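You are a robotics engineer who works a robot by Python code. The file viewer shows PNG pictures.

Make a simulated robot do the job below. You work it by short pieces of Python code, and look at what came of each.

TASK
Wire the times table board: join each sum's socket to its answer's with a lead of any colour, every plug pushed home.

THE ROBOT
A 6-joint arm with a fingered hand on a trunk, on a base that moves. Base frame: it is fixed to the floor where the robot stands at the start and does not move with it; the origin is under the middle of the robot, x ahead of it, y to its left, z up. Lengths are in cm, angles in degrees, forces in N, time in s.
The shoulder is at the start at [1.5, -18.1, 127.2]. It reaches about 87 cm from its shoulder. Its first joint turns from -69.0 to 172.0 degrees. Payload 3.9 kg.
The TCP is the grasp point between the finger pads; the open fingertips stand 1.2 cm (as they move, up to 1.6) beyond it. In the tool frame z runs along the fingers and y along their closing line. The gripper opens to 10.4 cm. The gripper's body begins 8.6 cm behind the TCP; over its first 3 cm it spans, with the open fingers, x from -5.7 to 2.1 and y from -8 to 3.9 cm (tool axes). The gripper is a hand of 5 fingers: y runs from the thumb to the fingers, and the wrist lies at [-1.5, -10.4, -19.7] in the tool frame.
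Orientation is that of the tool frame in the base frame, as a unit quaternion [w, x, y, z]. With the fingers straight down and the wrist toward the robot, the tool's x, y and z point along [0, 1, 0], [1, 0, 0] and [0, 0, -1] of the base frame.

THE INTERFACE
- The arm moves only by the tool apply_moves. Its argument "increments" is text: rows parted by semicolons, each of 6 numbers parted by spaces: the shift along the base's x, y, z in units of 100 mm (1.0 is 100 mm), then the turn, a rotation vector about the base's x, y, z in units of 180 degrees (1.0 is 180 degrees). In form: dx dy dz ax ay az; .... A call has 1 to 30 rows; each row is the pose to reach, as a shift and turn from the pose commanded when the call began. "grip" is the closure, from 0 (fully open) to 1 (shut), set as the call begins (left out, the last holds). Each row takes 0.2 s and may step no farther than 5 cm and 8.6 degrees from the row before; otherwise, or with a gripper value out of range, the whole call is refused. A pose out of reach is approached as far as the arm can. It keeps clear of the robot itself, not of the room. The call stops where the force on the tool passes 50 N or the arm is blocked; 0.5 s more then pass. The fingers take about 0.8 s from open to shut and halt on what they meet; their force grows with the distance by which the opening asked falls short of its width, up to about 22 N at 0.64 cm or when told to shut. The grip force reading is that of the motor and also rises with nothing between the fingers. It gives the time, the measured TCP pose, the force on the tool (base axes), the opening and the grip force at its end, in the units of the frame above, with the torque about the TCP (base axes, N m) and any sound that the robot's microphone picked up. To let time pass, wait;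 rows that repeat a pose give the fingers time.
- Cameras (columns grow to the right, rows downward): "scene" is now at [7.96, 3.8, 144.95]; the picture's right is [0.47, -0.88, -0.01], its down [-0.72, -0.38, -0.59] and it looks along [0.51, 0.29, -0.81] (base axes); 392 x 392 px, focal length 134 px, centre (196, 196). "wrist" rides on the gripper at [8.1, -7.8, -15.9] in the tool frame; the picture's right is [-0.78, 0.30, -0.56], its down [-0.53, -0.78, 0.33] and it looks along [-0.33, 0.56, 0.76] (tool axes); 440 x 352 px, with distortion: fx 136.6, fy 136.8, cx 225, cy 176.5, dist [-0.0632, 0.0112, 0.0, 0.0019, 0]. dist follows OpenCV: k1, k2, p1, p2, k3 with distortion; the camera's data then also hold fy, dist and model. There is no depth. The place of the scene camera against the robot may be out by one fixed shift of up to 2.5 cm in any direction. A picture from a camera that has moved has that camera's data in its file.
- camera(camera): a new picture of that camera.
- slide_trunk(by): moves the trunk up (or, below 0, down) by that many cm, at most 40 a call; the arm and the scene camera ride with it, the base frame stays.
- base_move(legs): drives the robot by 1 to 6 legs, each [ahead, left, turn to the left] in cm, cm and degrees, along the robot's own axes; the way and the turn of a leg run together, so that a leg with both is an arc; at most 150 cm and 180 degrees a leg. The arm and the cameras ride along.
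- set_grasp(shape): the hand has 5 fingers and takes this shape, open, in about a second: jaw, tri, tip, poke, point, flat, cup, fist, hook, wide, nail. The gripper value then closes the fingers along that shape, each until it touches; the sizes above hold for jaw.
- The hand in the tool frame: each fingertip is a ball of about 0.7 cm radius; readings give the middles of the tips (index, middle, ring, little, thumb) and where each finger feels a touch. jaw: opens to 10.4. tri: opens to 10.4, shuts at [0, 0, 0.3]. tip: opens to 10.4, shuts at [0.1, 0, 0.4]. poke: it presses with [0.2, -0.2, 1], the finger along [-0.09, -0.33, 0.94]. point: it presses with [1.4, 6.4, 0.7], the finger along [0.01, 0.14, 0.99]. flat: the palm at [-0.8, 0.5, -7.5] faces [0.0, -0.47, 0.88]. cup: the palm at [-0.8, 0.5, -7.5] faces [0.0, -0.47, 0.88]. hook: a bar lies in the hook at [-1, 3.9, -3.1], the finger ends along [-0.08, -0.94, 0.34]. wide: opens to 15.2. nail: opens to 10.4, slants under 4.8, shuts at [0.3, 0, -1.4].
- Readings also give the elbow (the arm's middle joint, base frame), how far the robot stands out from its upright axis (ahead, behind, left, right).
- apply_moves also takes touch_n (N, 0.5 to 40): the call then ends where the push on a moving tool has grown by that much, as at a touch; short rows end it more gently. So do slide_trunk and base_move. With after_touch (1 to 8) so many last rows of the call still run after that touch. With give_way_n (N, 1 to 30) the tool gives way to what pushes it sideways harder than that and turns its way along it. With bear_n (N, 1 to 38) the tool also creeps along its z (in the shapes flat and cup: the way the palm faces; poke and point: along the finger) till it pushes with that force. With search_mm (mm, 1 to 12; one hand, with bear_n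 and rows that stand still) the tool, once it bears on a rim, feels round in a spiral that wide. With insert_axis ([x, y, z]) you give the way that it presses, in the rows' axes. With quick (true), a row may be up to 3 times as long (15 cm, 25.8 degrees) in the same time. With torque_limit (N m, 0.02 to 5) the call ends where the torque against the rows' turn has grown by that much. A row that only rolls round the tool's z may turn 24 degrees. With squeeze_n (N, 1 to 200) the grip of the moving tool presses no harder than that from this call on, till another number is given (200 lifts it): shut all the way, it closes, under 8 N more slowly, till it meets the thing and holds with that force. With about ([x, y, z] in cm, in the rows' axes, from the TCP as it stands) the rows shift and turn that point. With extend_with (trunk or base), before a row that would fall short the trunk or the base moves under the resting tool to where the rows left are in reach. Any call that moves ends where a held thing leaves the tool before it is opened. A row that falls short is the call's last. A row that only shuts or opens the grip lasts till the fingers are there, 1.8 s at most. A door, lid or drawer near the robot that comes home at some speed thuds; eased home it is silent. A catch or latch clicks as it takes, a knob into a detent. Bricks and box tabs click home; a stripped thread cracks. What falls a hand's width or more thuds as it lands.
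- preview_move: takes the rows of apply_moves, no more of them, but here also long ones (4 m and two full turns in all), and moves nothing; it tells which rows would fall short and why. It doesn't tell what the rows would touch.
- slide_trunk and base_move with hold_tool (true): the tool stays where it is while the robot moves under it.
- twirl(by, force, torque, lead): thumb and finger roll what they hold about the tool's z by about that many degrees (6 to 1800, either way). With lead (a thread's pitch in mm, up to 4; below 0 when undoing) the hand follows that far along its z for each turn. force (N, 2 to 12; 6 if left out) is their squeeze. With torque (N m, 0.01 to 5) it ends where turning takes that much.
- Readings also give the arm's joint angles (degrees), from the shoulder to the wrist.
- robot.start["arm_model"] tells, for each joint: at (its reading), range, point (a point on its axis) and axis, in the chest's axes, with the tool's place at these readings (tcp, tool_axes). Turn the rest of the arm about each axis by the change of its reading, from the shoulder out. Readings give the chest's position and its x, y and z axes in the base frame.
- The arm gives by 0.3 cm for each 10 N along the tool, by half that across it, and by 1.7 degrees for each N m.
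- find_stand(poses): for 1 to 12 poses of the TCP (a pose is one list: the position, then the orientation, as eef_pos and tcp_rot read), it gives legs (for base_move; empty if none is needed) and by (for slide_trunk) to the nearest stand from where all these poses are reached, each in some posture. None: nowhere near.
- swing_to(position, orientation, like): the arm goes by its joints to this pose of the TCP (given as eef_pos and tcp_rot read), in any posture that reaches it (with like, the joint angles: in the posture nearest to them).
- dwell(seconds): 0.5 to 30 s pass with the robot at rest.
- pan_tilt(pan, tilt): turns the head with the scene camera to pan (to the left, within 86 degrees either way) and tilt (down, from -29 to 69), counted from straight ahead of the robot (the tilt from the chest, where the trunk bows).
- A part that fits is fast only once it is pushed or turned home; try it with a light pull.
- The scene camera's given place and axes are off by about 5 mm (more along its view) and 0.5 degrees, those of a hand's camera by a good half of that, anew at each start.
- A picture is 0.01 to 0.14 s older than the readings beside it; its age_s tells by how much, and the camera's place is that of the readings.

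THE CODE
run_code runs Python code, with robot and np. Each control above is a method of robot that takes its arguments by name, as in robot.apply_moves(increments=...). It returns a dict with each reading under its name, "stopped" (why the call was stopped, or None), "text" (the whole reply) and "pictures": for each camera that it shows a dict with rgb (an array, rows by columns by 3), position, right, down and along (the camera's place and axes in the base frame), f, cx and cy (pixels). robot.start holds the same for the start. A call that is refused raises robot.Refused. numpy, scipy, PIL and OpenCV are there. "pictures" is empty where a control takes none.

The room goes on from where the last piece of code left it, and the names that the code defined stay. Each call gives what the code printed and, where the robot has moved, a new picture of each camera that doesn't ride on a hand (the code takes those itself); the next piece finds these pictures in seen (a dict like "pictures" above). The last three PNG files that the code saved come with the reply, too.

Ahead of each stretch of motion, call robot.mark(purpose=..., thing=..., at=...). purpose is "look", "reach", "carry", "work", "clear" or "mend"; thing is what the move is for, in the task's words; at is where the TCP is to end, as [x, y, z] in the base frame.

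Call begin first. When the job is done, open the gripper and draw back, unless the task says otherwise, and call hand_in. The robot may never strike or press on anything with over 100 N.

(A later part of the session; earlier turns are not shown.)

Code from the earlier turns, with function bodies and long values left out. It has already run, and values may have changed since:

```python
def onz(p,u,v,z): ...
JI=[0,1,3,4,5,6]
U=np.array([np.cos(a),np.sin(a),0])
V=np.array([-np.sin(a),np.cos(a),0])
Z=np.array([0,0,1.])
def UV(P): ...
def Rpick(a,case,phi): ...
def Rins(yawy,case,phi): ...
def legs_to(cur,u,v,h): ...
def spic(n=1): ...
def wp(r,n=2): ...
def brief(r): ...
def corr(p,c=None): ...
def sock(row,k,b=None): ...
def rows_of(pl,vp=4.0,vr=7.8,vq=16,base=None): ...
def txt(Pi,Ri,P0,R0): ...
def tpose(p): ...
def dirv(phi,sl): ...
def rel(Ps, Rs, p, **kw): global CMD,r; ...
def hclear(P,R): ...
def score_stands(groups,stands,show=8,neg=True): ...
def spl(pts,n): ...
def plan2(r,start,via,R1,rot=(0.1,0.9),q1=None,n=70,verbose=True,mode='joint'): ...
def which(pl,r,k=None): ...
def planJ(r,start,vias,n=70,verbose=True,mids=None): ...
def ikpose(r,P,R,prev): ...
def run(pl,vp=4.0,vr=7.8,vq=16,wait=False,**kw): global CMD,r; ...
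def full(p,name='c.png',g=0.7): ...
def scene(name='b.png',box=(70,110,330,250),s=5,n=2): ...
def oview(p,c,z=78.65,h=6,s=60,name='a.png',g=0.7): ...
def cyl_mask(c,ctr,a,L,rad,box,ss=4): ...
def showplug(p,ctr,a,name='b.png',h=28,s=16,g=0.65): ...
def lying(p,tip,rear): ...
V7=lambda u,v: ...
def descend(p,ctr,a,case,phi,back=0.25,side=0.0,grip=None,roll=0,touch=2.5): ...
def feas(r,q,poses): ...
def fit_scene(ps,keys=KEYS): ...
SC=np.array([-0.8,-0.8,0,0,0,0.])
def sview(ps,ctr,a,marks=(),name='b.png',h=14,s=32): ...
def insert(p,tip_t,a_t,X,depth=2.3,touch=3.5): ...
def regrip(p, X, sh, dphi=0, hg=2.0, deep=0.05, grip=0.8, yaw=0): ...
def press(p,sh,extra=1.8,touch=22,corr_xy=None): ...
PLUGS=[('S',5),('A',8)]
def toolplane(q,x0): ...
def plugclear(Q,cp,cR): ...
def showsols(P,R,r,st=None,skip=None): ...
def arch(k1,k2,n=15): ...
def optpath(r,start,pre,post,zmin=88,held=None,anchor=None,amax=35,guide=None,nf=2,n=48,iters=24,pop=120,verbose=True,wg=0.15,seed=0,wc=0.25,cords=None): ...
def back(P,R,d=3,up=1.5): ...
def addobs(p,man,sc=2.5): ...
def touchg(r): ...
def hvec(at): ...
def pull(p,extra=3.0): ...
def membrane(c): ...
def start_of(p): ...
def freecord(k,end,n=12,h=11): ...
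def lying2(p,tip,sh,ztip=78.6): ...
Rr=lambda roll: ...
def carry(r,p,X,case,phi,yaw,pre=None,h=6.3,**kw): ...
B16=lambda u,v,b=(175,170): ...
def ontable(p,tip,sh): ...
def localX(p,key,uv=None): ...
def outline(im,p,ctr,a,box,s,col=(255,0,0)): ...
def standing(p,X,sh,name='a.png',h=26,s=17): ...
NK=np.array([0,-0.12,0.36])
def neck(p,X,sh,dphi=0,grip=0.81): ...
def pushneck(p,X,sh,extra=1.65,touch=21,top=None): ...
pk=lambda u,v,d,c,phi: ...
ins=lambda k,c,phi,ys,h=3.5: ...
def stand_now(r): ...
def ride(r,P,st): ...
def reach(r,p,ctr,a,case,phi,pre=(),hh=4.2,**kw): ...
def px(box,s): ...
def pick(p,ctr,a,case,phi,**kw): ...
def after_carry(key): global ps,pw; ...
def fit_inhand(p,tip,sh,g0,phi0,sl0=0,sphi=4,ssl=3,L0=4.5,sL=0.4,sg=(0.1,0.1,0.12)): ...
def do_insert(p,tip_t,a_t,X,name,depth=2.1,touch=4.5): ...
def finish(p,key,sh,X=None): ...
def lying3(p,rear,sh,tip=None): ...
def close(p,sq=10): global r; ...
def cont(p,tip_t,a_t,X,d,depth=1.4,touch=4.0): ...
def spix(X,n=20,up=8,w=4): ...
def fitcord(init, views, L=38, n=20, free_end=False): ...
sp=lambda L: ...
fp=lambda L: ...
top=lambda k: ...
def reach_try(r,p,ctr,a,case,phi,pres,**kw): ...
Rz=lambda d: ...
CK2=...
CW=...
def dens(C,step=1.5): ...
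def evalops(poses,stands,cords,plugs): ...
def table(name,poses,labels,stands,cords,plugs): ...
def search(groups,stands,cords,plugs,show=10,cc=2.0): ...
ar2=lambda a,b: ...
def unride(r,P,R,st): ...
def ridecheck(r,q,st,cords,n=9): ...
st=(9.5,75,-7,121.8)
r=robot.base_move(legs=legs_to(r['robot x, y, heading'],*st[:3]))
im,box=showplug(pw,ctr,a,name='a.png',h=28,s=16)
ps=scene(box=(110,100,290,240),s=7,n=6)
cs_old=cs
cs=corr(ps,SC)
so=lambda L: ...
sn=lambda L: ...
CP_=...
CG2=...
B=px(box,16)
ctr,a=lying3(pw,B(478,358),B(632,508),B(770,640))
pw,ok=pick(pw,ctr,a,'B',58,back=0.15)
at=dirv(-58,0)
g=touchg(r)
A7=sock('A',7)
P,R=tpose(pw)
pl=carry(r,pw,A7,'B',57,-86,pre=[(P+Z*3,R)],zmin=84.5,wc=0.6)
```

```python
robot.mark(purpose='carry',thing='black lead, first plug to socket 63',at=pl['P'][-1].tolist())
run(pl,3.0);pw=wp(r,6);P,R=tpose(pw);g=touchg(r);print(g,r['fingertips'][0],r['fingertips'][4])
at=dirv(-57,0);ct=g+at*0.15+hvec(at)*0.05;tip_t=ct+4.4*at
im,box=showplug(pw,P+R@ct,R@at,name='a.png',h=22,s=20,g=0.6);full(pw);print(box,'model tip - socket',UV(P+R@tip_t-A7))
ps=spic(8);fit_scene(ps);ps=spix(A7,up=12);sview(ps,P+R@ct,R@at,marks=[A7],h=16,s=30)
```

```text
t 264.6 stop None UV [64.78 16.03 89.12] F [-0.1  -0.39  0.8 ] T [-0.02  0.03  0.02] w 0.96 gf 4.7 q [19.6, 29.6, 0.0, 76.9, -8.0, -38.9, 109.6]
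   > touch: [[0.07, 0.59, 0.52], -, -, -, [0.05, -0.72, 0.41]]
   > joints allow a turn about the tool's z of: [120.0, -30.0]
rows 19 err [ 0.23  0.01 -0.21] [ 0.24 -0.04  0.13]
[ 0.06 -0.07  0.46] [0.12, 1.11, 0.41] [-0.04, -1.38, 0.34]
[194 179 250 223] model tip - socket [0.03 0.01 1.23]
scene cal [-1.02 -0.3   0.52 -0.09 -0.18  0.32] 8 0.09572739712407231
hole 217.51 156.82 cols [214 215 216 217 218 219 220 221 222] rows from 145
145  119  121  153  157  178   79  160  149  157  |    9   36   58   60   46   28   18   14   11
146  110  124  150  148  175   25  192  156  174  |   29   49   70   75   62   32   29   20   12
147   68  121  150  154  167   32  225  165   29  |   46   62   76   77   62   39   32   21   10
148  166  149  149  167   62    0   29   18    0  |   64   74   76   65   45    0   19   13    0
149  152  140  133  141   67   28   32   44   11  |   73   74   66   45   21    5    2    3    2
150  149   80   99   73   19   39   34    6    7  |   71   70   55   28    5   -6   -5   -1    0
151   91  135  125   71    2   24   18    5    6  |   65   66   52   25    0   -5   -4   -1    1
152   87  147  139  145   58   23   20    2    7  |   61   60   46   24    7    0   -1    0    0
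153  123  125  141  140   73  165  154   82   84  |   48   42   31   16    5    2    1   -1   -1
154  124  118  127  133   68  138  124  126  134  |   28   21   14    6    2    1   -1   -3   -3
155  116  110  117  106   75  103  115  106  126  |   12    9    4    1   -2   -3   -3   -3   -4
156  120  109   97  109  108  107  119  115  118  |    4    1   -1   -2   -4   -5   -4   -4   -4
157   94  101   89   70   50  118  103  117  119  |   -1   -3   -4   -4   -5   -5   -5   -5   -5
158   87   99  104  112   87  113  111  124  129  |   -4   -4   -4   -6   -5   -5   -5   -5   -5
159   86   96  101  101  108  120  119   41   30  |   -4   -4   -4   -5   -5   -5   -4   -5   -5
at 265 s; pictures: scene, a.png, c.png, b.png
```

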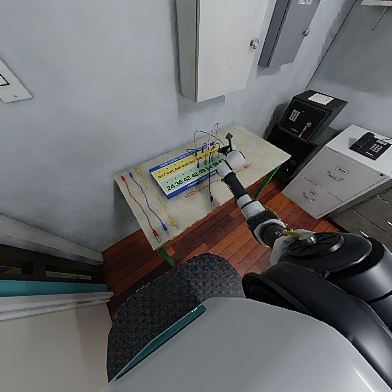

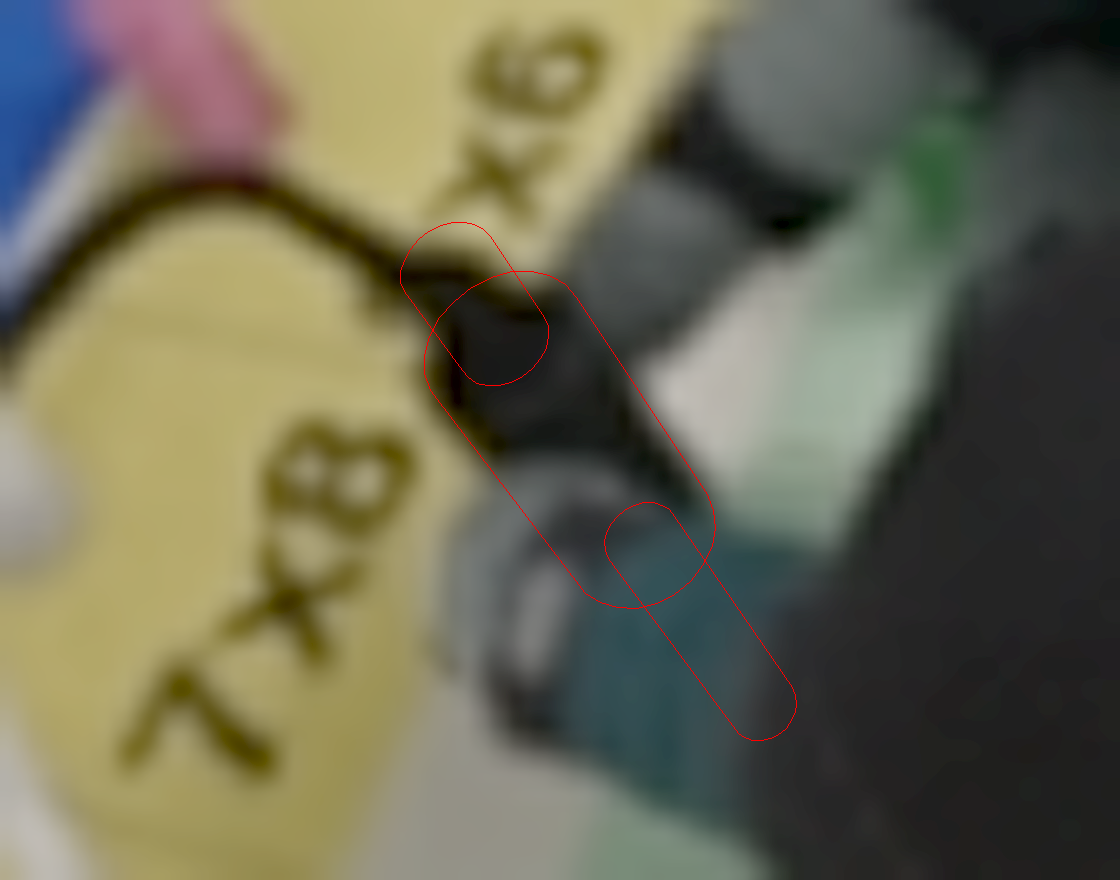

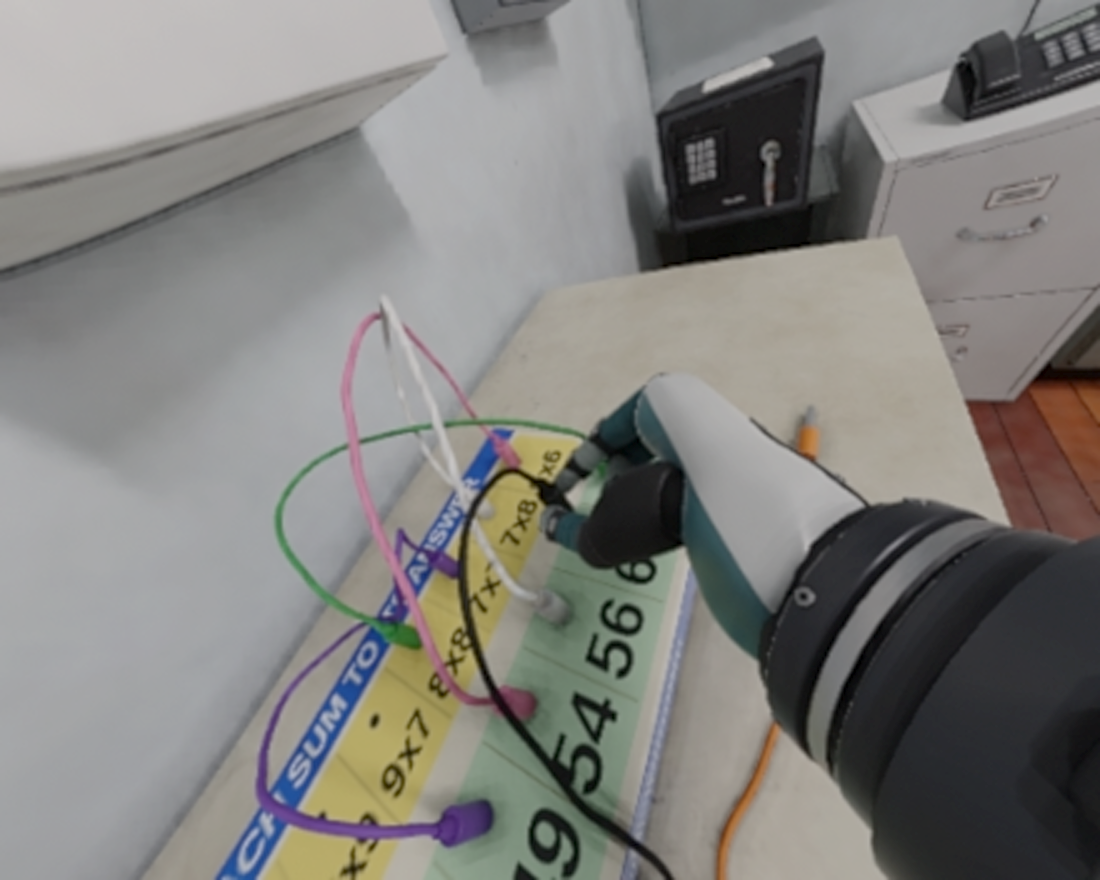

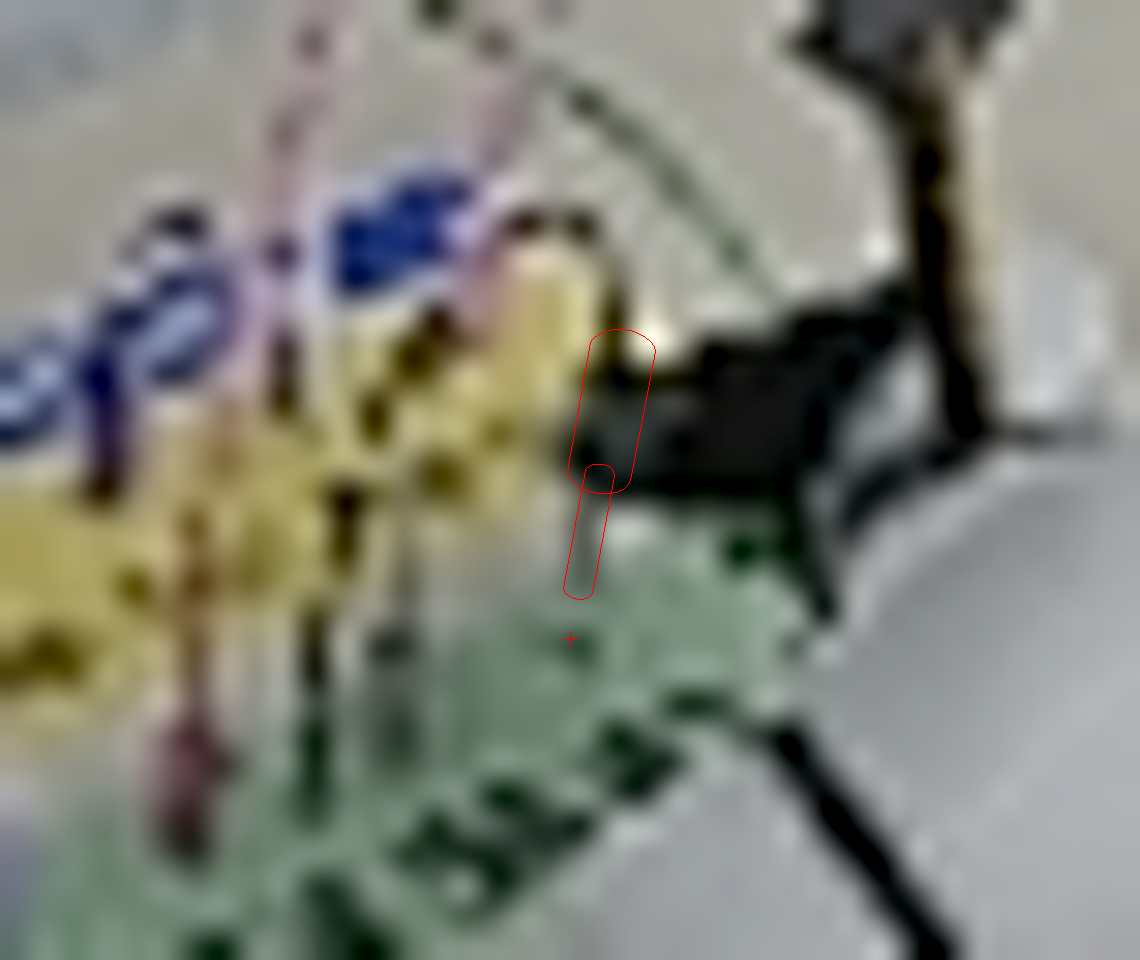

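```python
localX(pw,('S',4));ct=ct+at*0.1;tip_t=ct+4.4*at
pw=do_insert(pw,tip_t,at,A7-U*0.05,'black lead, first plug into socket 63',depth=1.35,touch=4.0)
P,R=tpose(pw);ps=spix(A7,up=8);sview(ps,P+R@ct,R@at,marks=[A7],h=14,s=32)
```

```text
blob [149.44 287.85   0.82] pred [147.61 289.64]
socket off [-0.04 -0.28 -0.14]
   [ 19.  30.  76.  -8. -38. 110.] e 0.01 marg 53 det -15.2 hand 3.1 arm 9.0
   [ 19.  28.  71. -11. -34. 112.] e 0.00 marg 51 det -14.1 hand 0.8 arm 7.5
t 268.0 stop None UV [64.65 15.89 86.84] F [0.12 0.07 3.7 ] T [-0.03 -0.01 -0.01] w 0.95 gf 9.0 q [19.5, 28.3, 0.0, 72.5, -10.9, -34.7, 111.5]
   > touch: [[0.09, 0.69, 0.5], -, -, -, [0.16, -0.55, 0.42]]
   > joints allow a turn about the tool's z of: [110.0, -20.0]
tip - socket [-0.01  0.15 -1.07]
hole 217.48 156.83 cols [213 214 215 216 217 218 219 220 221] rows from 149
149  162  156  151  140  104   74   45   93  168  |   55   68   76   74   68   60   56   69   67
150  129  152   86   61   87   57   79  214  153  |   56   68   73   69   61   50   48   52   51
151   57   99  145  113  171   19    1   33   34  |   51   65   71   68   56   25    2   25   22
152   68   96  160  165  161   29    7   25   11  |   50   62   65   57   42   20    6    3    4
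153  154  150  160   91   21   76   40   38    8  |   47   50   46   34   21    4   -6   -6   -2
154  145  133  130   88   53   21   26    9    6  |   33   29   23   15    5   -4   -9   -6   -2
155  122  110  113  118   99   16   29    5    2  |   16   13    9    6    1   -5   -7   -4   -1
156  115  119   97   89   96   84   86   37    7  |    5    4    2    1   -1   -4   -5   -3   -1
157   99   91  100   94   70   84   81   99  103  |    0    0   -2   -3   -3   -4   -4   -4   -3
158   83   85   97   84   98   84   92   87  100  |   -2   -3   -3   -4   -4   -4   -4   -3   -3
159   86   85   95   98  101   89  104  107   33  |   -2   -3   -4   -4   -4   -4   -4   -3   -3
at 268 s; pictures: scene, a.png, b.png
```

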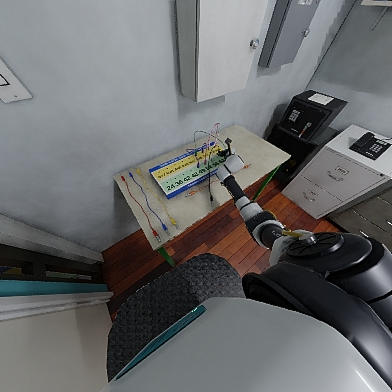

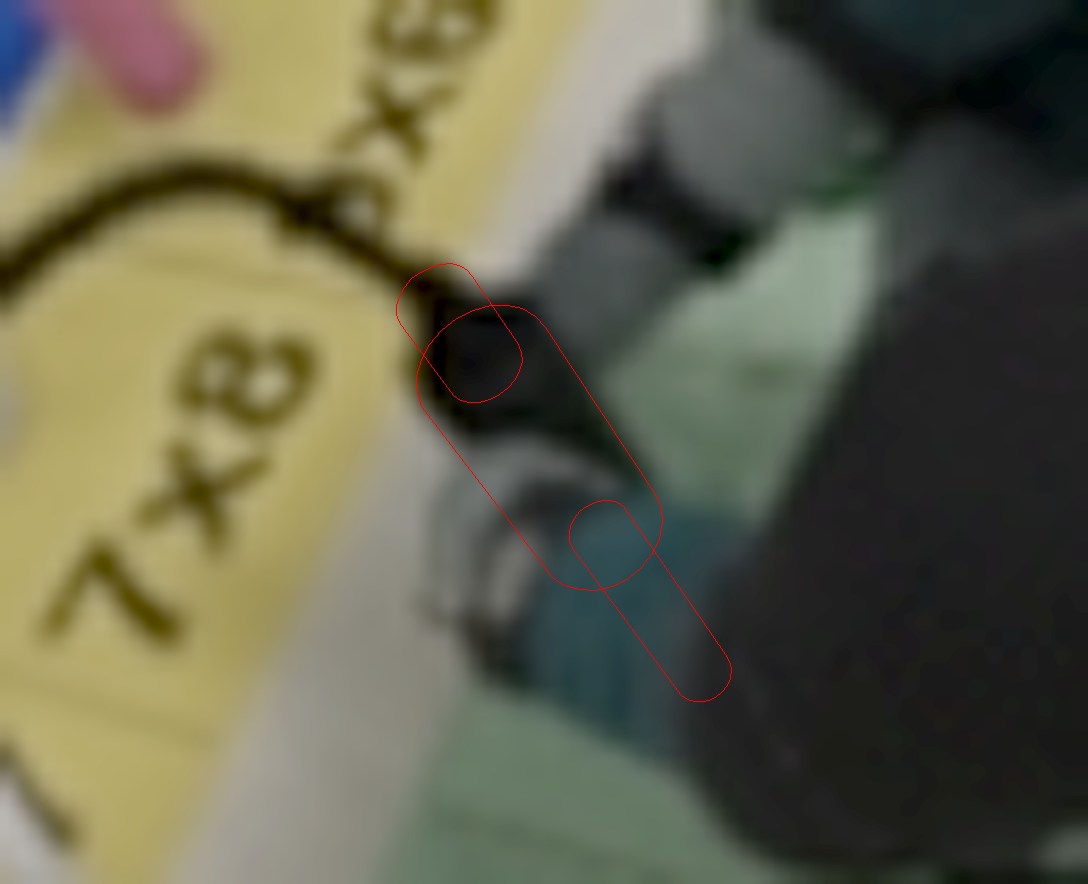

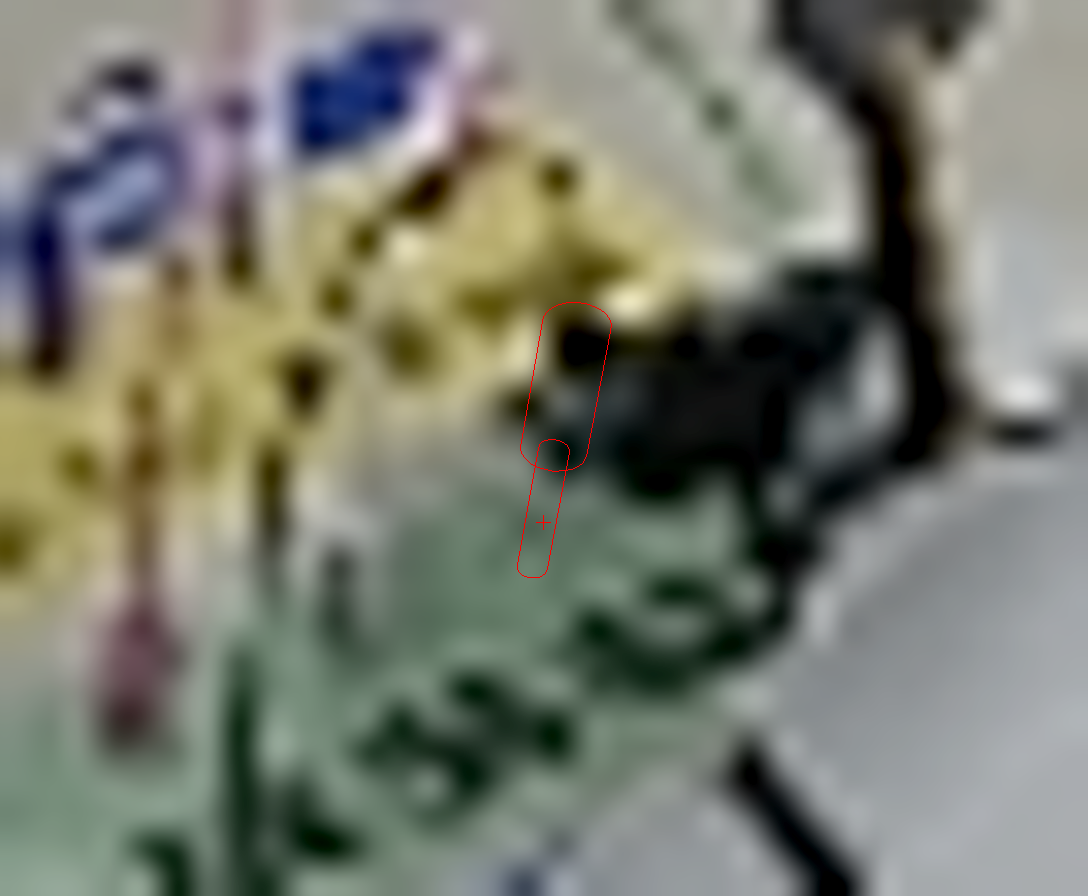

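```python
X=A7+V*0.05-U*0.02
pw=neck(pw,X,1.95);im,box=standing(pw,X,1.95,h=22,s=20);print(box,r['fingertips'][0],r['fingertips'][4])
def topX(p,X,sh,uv):
    # where the standing plug's top face is, from its pixel
    T=onz(corr(p),*uv,X[2]+sh+2.8);d=(T-X)*[1,1,0];P,R=tpose(p);print('plug top - X',UV(d),' pinch - plug',UV(P+R@NK-X-d),'tool',R.T@(T-P));return X+d
```

```text
t 270.6 stop None UV [64.94 15.84 88.33] F [ 0.64  0.45 -0.2 ] T [0.04 0.03 0.02] w 1.61 gf 0.1 q [20.1, 29.1, 0.0, 74.9, -8.8, -37.5, 109.7]
   > joints allow a turn about the tool's z of: [110.0, -20.0]
pinch point - socket [ 0.08 -0.11  5.08]
[199 185 255 229] [-0.03, 1.68, 0.44] [0.02, -1.75, 0.4]
at 271 s; pictures: scene, a.png
```

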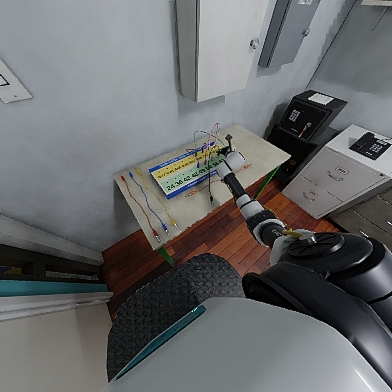

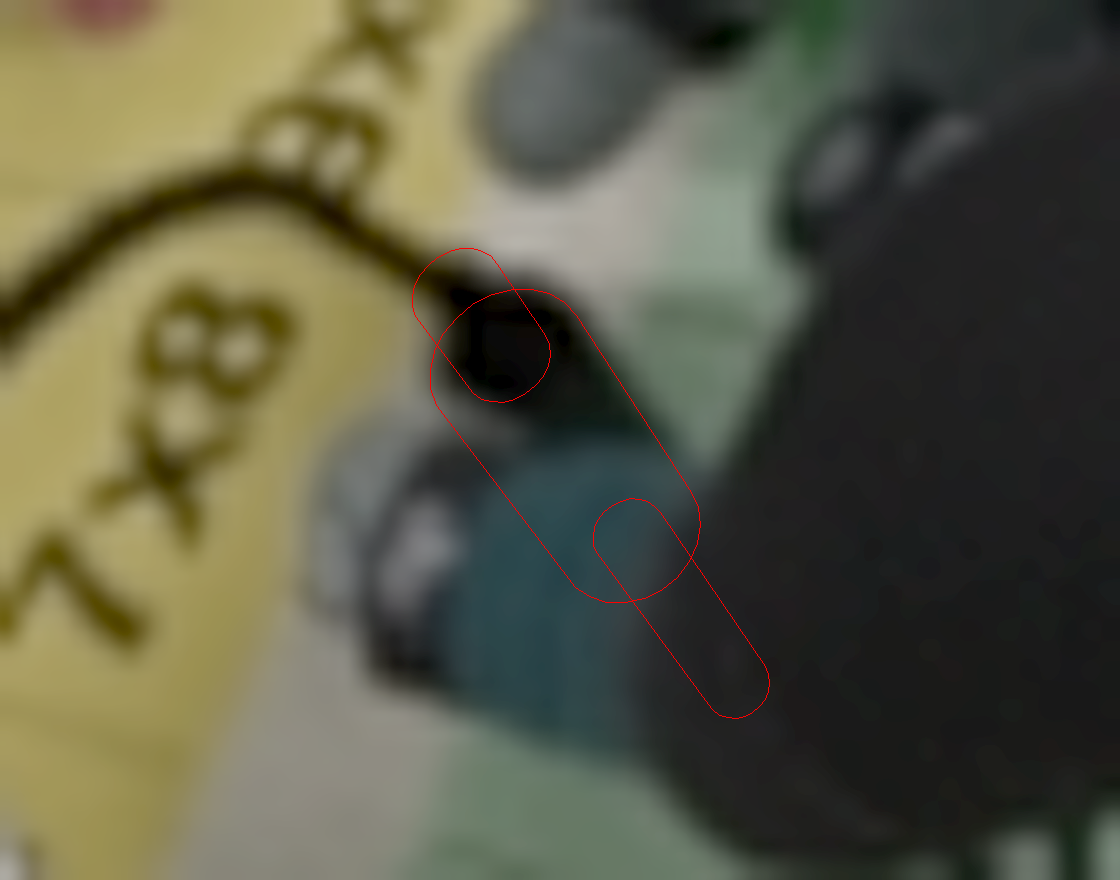

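```python
def pushneck(p,X,sh,extra=1.65,touch=21,top=None):
    P,R=tpose(p);d=(X-(P+R@NK))*[1,1,0];h=(P+R@NK-X)[2];lift=np.clip(sh+3.32-h,0,0.4);d=d+Z*lift;tot=h+lift-3.42+extra;n=int(np.ceil(tot/0.3))
    Ps=[P+d,P+d]+[P+d-Z*tot*i/n for i in range(1,n+1)]
    rel(Ps,[R]*len(Ps),p,grip=1.0,squeeze_n=10,touch_n=touch)
    q=wp(r,2);P,R=tpose(q);print('pinch point - socket',UV(P+R@NK-X));return q
X2=topX(pw,X,1.95,px(box,20)(516,342))
robot.mark(purpose='work',thing='black lead, push first plug home in socket 63',at=(A7+Z*3.4).tolist())
pw=finish(pw,('A',7),1.95,X=X2);full(pw);ps=scene(box=(160,115,270,225),s=9,n=6)
```

```text
plug top - X [-0.02 -0.16  0.  ]  pinch - plug [0.1  0.05 5.08] tool [-0.33 -0.08  0.46]
t 273.7 stop None UV [64.73 15.85 86.24] F [-0.68  1.32 13.4 ] T [ 0.05 -0.05  0.02] w 0.02 gf 10.5 q [19.9, 28.0, 0.0, 69.9, -12.3, -31.8, 112.6]
   > touch: [[0.18, 0.25, 0.51], -, -, -, [0.2, -0.45, 0.41]]
   > joints allow a turn about the tool's z of: [110.0, -20.0]
   > heard: snap
pinch point - socket [-0.1   0.02  2.96]
t 274.6 stop None UV [64.74 15.7  86.55] F [-0.44  2.6   0.5 ] T [-0.    0.03 -0.03] w 0.02 gf 9.6 q [19.8, 28.4, 0.0, 71.8, -10.6, -34.4, 111.2]
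   > touch: [[0.17, 0.29, 0.49], -, -, -, [0.02, -0.38, 0.36]]
   > joints allow a turn about the tool's z of: [110.0, -20.0]
TCP [64.48 15.93 86.48]
HOME ('A', 7)
at 275 s; pictures: scene, a.png, c.png, b.png
```

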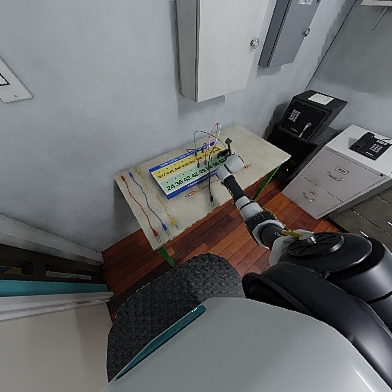

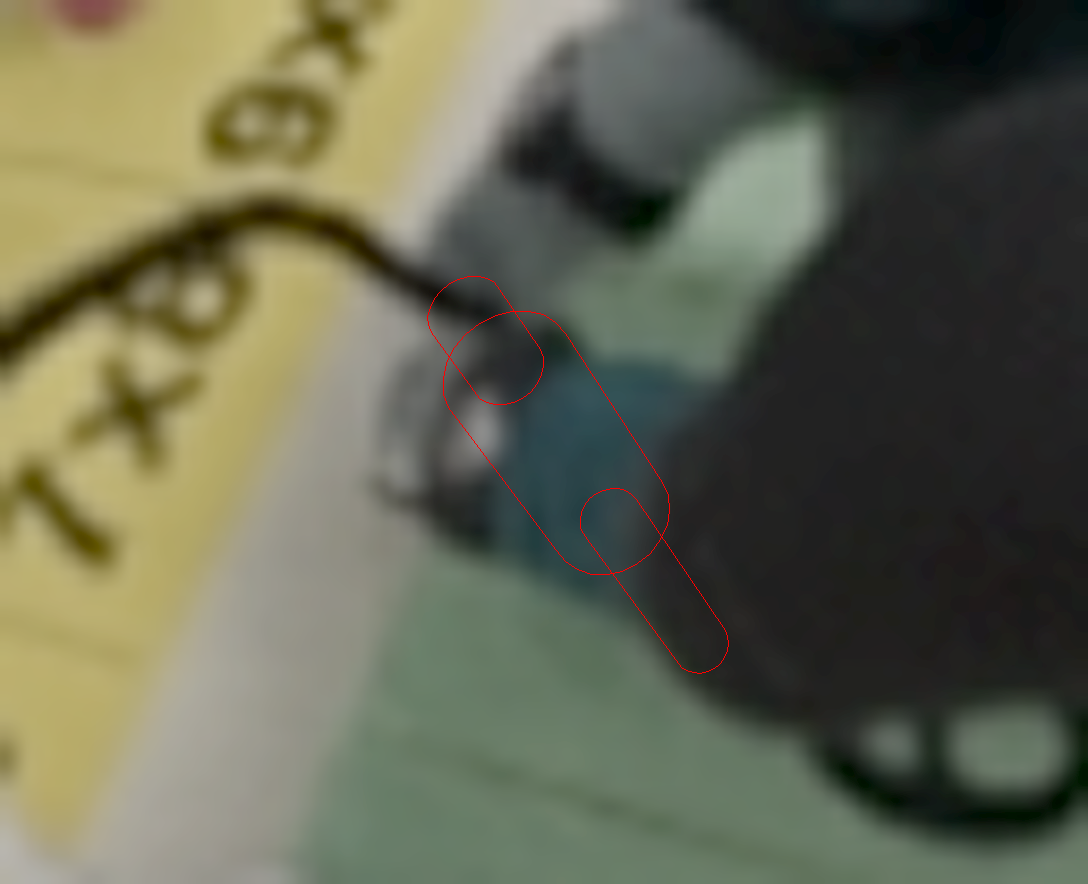

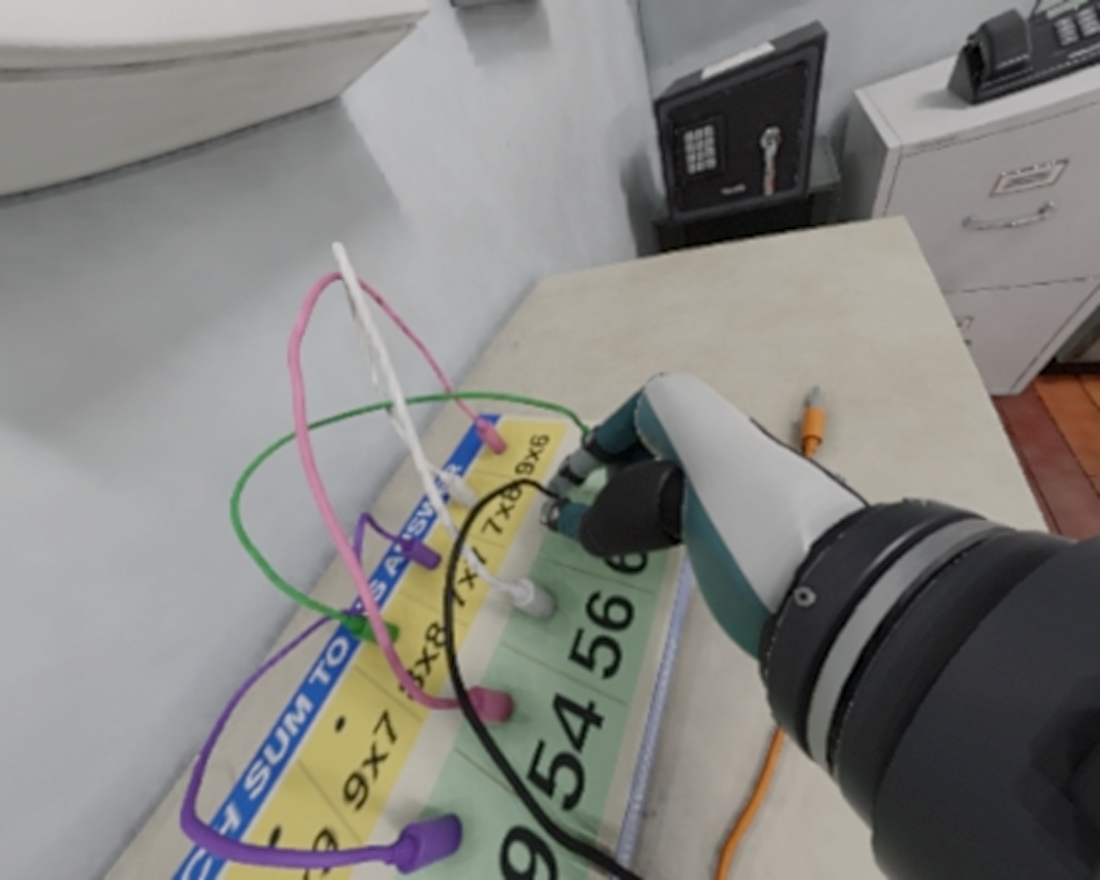

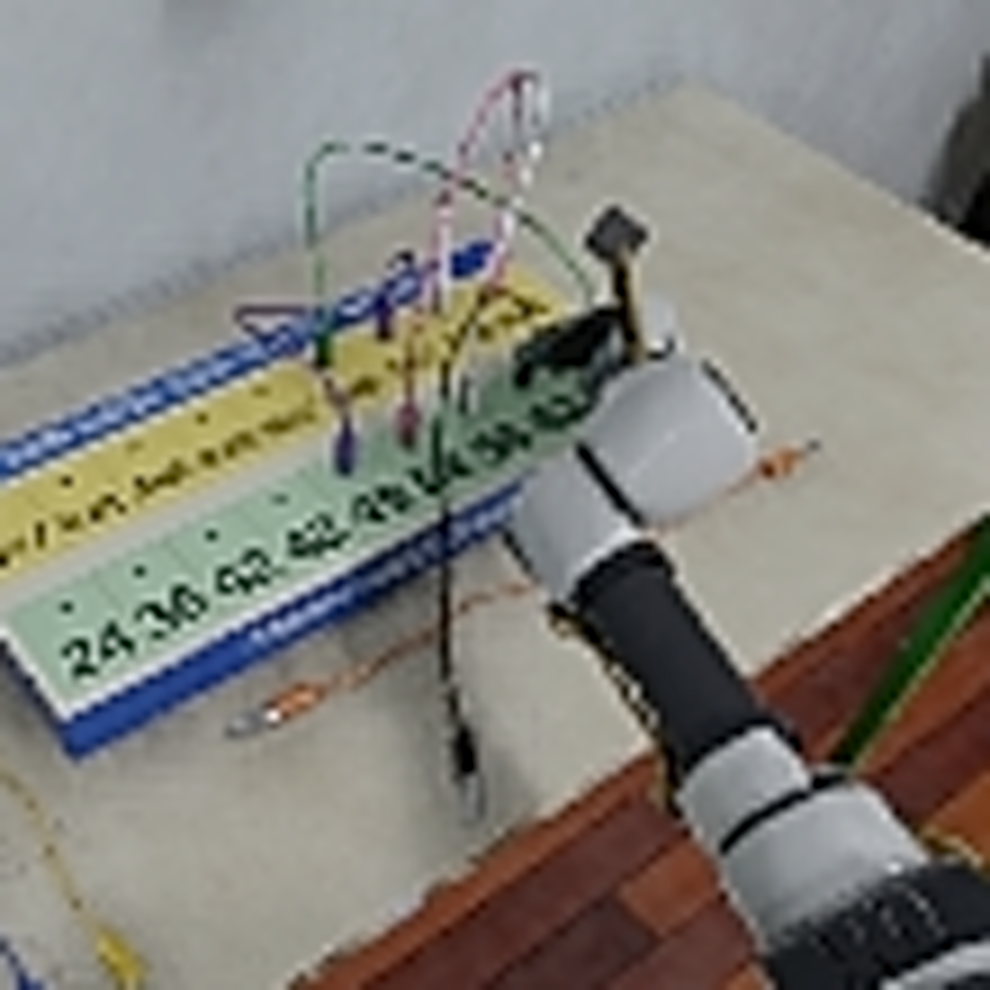

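```python
cs=corr(ps,SC);s9=px((160,115,270,225),9)
Ar=onz(cs,*s9(458,730),78.8);Ash=onz(cs,*s9(467,775),78.62);At=onz(cs,*s9(479,822),78.5);print(UV(Ar),UV(Ash),UV(At))
a=(At-Ar)*[1,1,0];a/=np.linalg.norm(a);ctr=(Ar+Ash)/2;ctr[2]=78.65;dr=np.degrees(np.arctan2(a@V,a@U));print(UV(ctr),dr)
CB=fitcord([top(('A',7)),(65,17,90),(64,21,92),(61,26,90),(56,31,85),(51,34,80),UV(Ar-a)],[(cs,[s9(*q) for q in [(520,345),(505,300),(485,292),(455,335),(440,400),(435,460),(445,540),(443,620),(448,690),(456,720)]]),(corr(pw),fp([(560,495),(525,482),(480,505),(452,570),(450,650),(485,740),(550,825),(630,875)]))]) if False else None
init=[top(('A',7)),(65,17,90),(64,21,92),(61,26,90),(56,31,85),(51,34,80),UV(Ar-a)]
CB=fitcord(init,[(cs,[s9(*q) for q in [(520,345),(505,300),(485,292),(455,335),(440,400),(435,460),(445,540),(443,620),(448,690),(456,720)]])]);print(np.round(CB[::2]).astype(int).tolist())
for phi in (56,60,64): print(phi);showsols(ctr+Z*0.6,Rpick(a,'A',phi),r)
for y in (10,20,30,40): print('S4',y);showsols(sock('S',4)+Z*3.4,Rins(y,'A',56),r)
```

```text
[46.82 36.97 78.8 ] [44.12 38.56 78.62] [41.31 40.05 78.5 ]
[45.47 37.77 78.65] 150.8067281311131
cost 4.5
[[65, 16, 87], [65, 18, 90], [64, 21, 93], [63, 25, 93], [61, 28, 92], [59, 30, 89], [57, 30, 85], [55, 31, 82], [53, 33, 80], [49, 36, 79]]
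56
    [  30   31   68   75 -114  -53] marg 1 det -21.4 hand 0.8 arm 7.6 plug 10.2 ('A', 6) part 14
60
    [  27   32   73   76 -111  -53] marg 4 det -22.2 hand 1.1 arm 8.8 plug 10.8 ('A', 4) part 8
64
    [  24   33   79   77 -108  -53] marg 7 det -22.5 hand 1.4 arm 10.0 plug 11.2 ('A', 4) part 8
S4 10
    [ 41   1  51 -45 -39 -15] marg 24 det -19.0 hand 3.1 arm 4.8 plug 4.9 ('A', 4) part 2
S4 20
    [ 37   3  60 -28 -36 -34] marg 26 det -18.0 hand 3.1 arm 6.7 plug 4.5 ('A', 4) part 2
S4 30
    [ 35   6  67  -8 -37 -54] marg 29 det -18.6 hand 3.1 arm 9.1 plug 3.7 ('A', 4) part 3
S4 40
    [ 34  10  72  12 -39 -72] marg 33 det -20.1 hand 3.2 arm 10.9 plug 3.0 ('A', 4) part 3
at 275 s; pictures: none, as the robot has not moved
```

```python
C4=[CG2,CP_,CW,CK2]
GG=[[(ctr+Z*0.65,Rpick(a,'A',60))],[(ctr+Z*4.5-a*3,Rpick(a,'A',60))],ins(('S',4),'A',58,[15,28]),[pk(54.8,43.8,90,'A',58)],ins(('S',3),'A',58,[20,40]),[pk(52,22,268,'B',60)],ins(('A',1),'B',58,[-90,-65,-40])]
s0=stand_now(r)
print('trunk only');search(GG,[(9.8,74.8,-6.9,z) for z in (106,110,114,118,122,126,130,134)],C4,PLUGS,show=8)
print('turn only');search(GG,[(9.8,74.8,h,121.8) for h in (-15,-10,-7,-3,0,4,8,12,16)],C4,PLUGS,show=6)
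print('base');search(GG,[(u,v,h,121.8) for u in (0,5,9.8) for v in (60,65,70,75,80) for h in (-10,-5,0,5,10,15,20)],C4,PLUGS,show=8);
```

```text
trunk only
(9.8, 74.8, -6.9, 130) [11  9 17 45 26 45 32] [0 0 0 0 1 0 2]
(9.8, 74.8, -6.9, 126) [ 6  3 28 48 26 48 33] [0 0 1 0 1 0 2]
(9.8, 74.8, -6.9, 122) [  4 -99  28  44  26  48  34] [0 0 1 0 1 0 2]
(9.8, 74.8, -6.9, 118) [  3 -99  28  37  27  41  35] [0 0 1 0 1 0 2]
(9.8, 74.8, -6.9, 114) [  3 -99  27  30  26  34  30] [0 0 1 0 1 0 2]
(9.8, 74.8, -6.9, 110) [  4 -99  12  25   8  26  24] [0 0 0 0 1 0 2]
(9.8, 74.8, -6.9, 106) [  6 -99  -5  20  -5  14  20] [0 0 1 0 0 0 2]
(9.8, 74.8, -6.9, 134) [-99 -99 -99  42  11  42  31] [0 0 0 0 1 0 2]
turn only
(9.8, 74.8, 4, 121.8) [20 15 38 28 41 26 35] [0 0 1 0 1 0 2]
(9.8, 74.8, 8, 121.8) [29 23 33 15 44 10 37] [0 0 1 0 1 0 1]
(9.8, 74.8, 0, 121.8) [13  8 37 39 35 38 39] [0 0 1 0 1 0 2]
(9.8, 74.8, -3, 121.8) [ 9  4 33 41 31 45 39] [0 0 1 0 1 0 2]
(9.8, 74.8, -7, 121.8) [  4 -99  28  44  26  48  34] [0 0 1 0 1 0 2]
(9.8, 74.8, 12, 121.8) [ 36  33  29   3  38 -99  33] [0 0 1 0 1 0 1]
base
(5, 60, 15, 121.8) [39 36 29 29 33 32 34] [0 0 1 0 1 0 2]
(0, 60, 20, 121.8) [39 35 26 36 35 35 41] [0 0 1 0 1 0 2]
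(9.8, 65, 10, 121.8) [39 36 32 26 34 25 31] [0 0 1 0 1 0 2]
(5, 65, 15, 121.8) [40 35 29 26 39 24 35] [0 0 1 0 1 0 2]
(0, 60, 15, 121.8) [28 24 27 39 33 42 35] [0 0 1 0 1 0 2]
(0, 65, 20, 121.8) [38 32 26 25 36 24 37] [0 0 1 0 1 0 1]
(9.8, 60, 10, 121.8) [36 35 30 24 26 27 26] [0 0 1 0 1 0 2]
(5, 60, 10, 121.8) [27 24 30 32 27 35 27] [0 0 1 0 1 0 2]
at 275 s; pictures: none, as the robot has not moved
```

```python
s0=stand_now(r);st=(s0[0],s0[1],4,s0[3]);CORDS=[CG2,CP_,membrane(CW),membrane(CK2),dens(CB,1.5)]
Rt=Rpick(a,'A',60);Pn,Rn=unride(r,ctr+Z*5.0-a*3,Rt,st);print(UV(Pn))
P,R=tpose(pw);pl=optpath(r,(P,R),[back(P,R,4.5,1.0)],[(Pn,Rn)],zmin=84,wc=1.5);ridecheck(r,pl['Q'][-1],st,[CB],n=4)
print(np.round(pl['Q'][::9][:,JI]))
Pi,Ri=rows_of(pl);print(robot.preview_move(increments=txt(Pi[:30],Ri[:30],P,R))['text'].split('\n')[0])
```

```text
[40.12 29.75 83.65]
ok True cost 21.5 marg 14 det -18.2..-11.9 hand 0.9 arm 7.5 rows 23 end [  16.   53.   79.   98. -101.  -48.]
    hand board 0.9 step 0 part 6
    (64 16 86.5) (61 16 87.0) (60 15 88.1) (59 15 88.5) (58 16 88.2) (58 16 87.8) (57 16 87.8) (56 17 87.8) (53 19 87.7) (51 22 87.3) (48 25 86.4) (45 27 85.4) (42 28 84.4)
    plugs [ 0.3  2.8  4.   4.6  5.   5.1  5.7  7.4  9.6 11.7 12.7 14.7] 
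    cords [1.  3.4 4.6 5.5 5.6 5.8 6.4 8.  8.3 7.7 8.3 8.4]
leg [0.0, 0.0, 10.9]
  base [10. 75.] tcp [40. 30. 83.] hand 5.2 arm 15.5 cords 8.3
  base [10. 75.] tcp [43. 32. 83.] hand 5.2 arm 14.6 cords 5.6
  base [10. 75.] tcp [46. 34. 83.] hand 4.9 arm 12.6 cords 3.4
  base [10. 75.] tcp [48. 36. 83.] hand 3.1 arm 11.2 cords 2.9
[[ 20.  29.  72. -10. -34. 111.]
 [ 10.  34.  82.  -8. -37. 117.]
 [  7.  38.  86.  -3. -38. 114.]
 [  6.  42.  88.   5. -39. 103.]
 [  5.  45.  90.  16. -41.  89.]
 [  7.  49.  92.  29. -47.  69.]
 [ 10.  53.  93.  46. -59.  40.]
 [ 13.  55.  94.  62. -72.  13.]
 [ 14.  55.  92.  75. -82. -10.]
 [ 16.  54.  86.  88. -92. -31.]]
every row is in reach
at 275 s; pictures: scene
```

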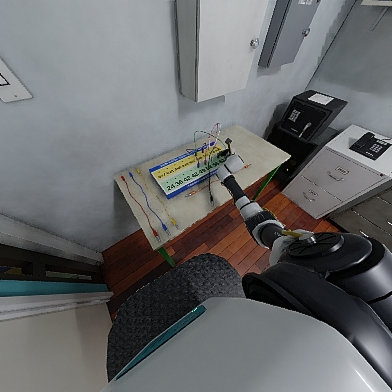

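```python
robot.mark(purpose='reach',thing='black lead, left plug',at=(ctr+Z*5.0-a*3).tolist())
run(pl,4.0,wait=True,grip=0.73);assert not r['stopped']
r=robot.base_move(legs=[[0,0,11]]);brief(r);print(stand_now(r))
pw=wp(r,5);full(pw);im,box=showplug(pw,ctr,a,name='a.png',h=28,s=16);print(box);ps=scene(box=(160,115,290,235),s=8,n=6)
```

```text
t 280.5 stop None UV [40.38 29.54 83.93] F [ 0.17 -0.15 -0.1 ] T [-0.01 -0.02 -0.03] w 2.89 gf 0.1 q [16.7, 52.7, 0.0, 79.2, 98.0, -101.5, -47.3]
   > joints allow a turn about the tool's z of: [100.0, -10.0]
rows 24 err [ 0.26 -0.21  0.28] [ 0.36 -0.04  0.12]
t 281.7 stop None UV [48.33 36.25 83.97] F [ 0.72 -0.4  -0.4 ] T [ 0.04 -0.02 -0.01] w 2.89 gf 0.0 q [16.8, 52.7, 0.0, 79.2, 97.8, -101.6, -47.1]
(np.float64(9.566328087151952), np.float64(74.22314441553233), 4.0, 121.86)
[170 178 238 234]
at 282 s; pictures: scene, c.png, a.png, b.png
```

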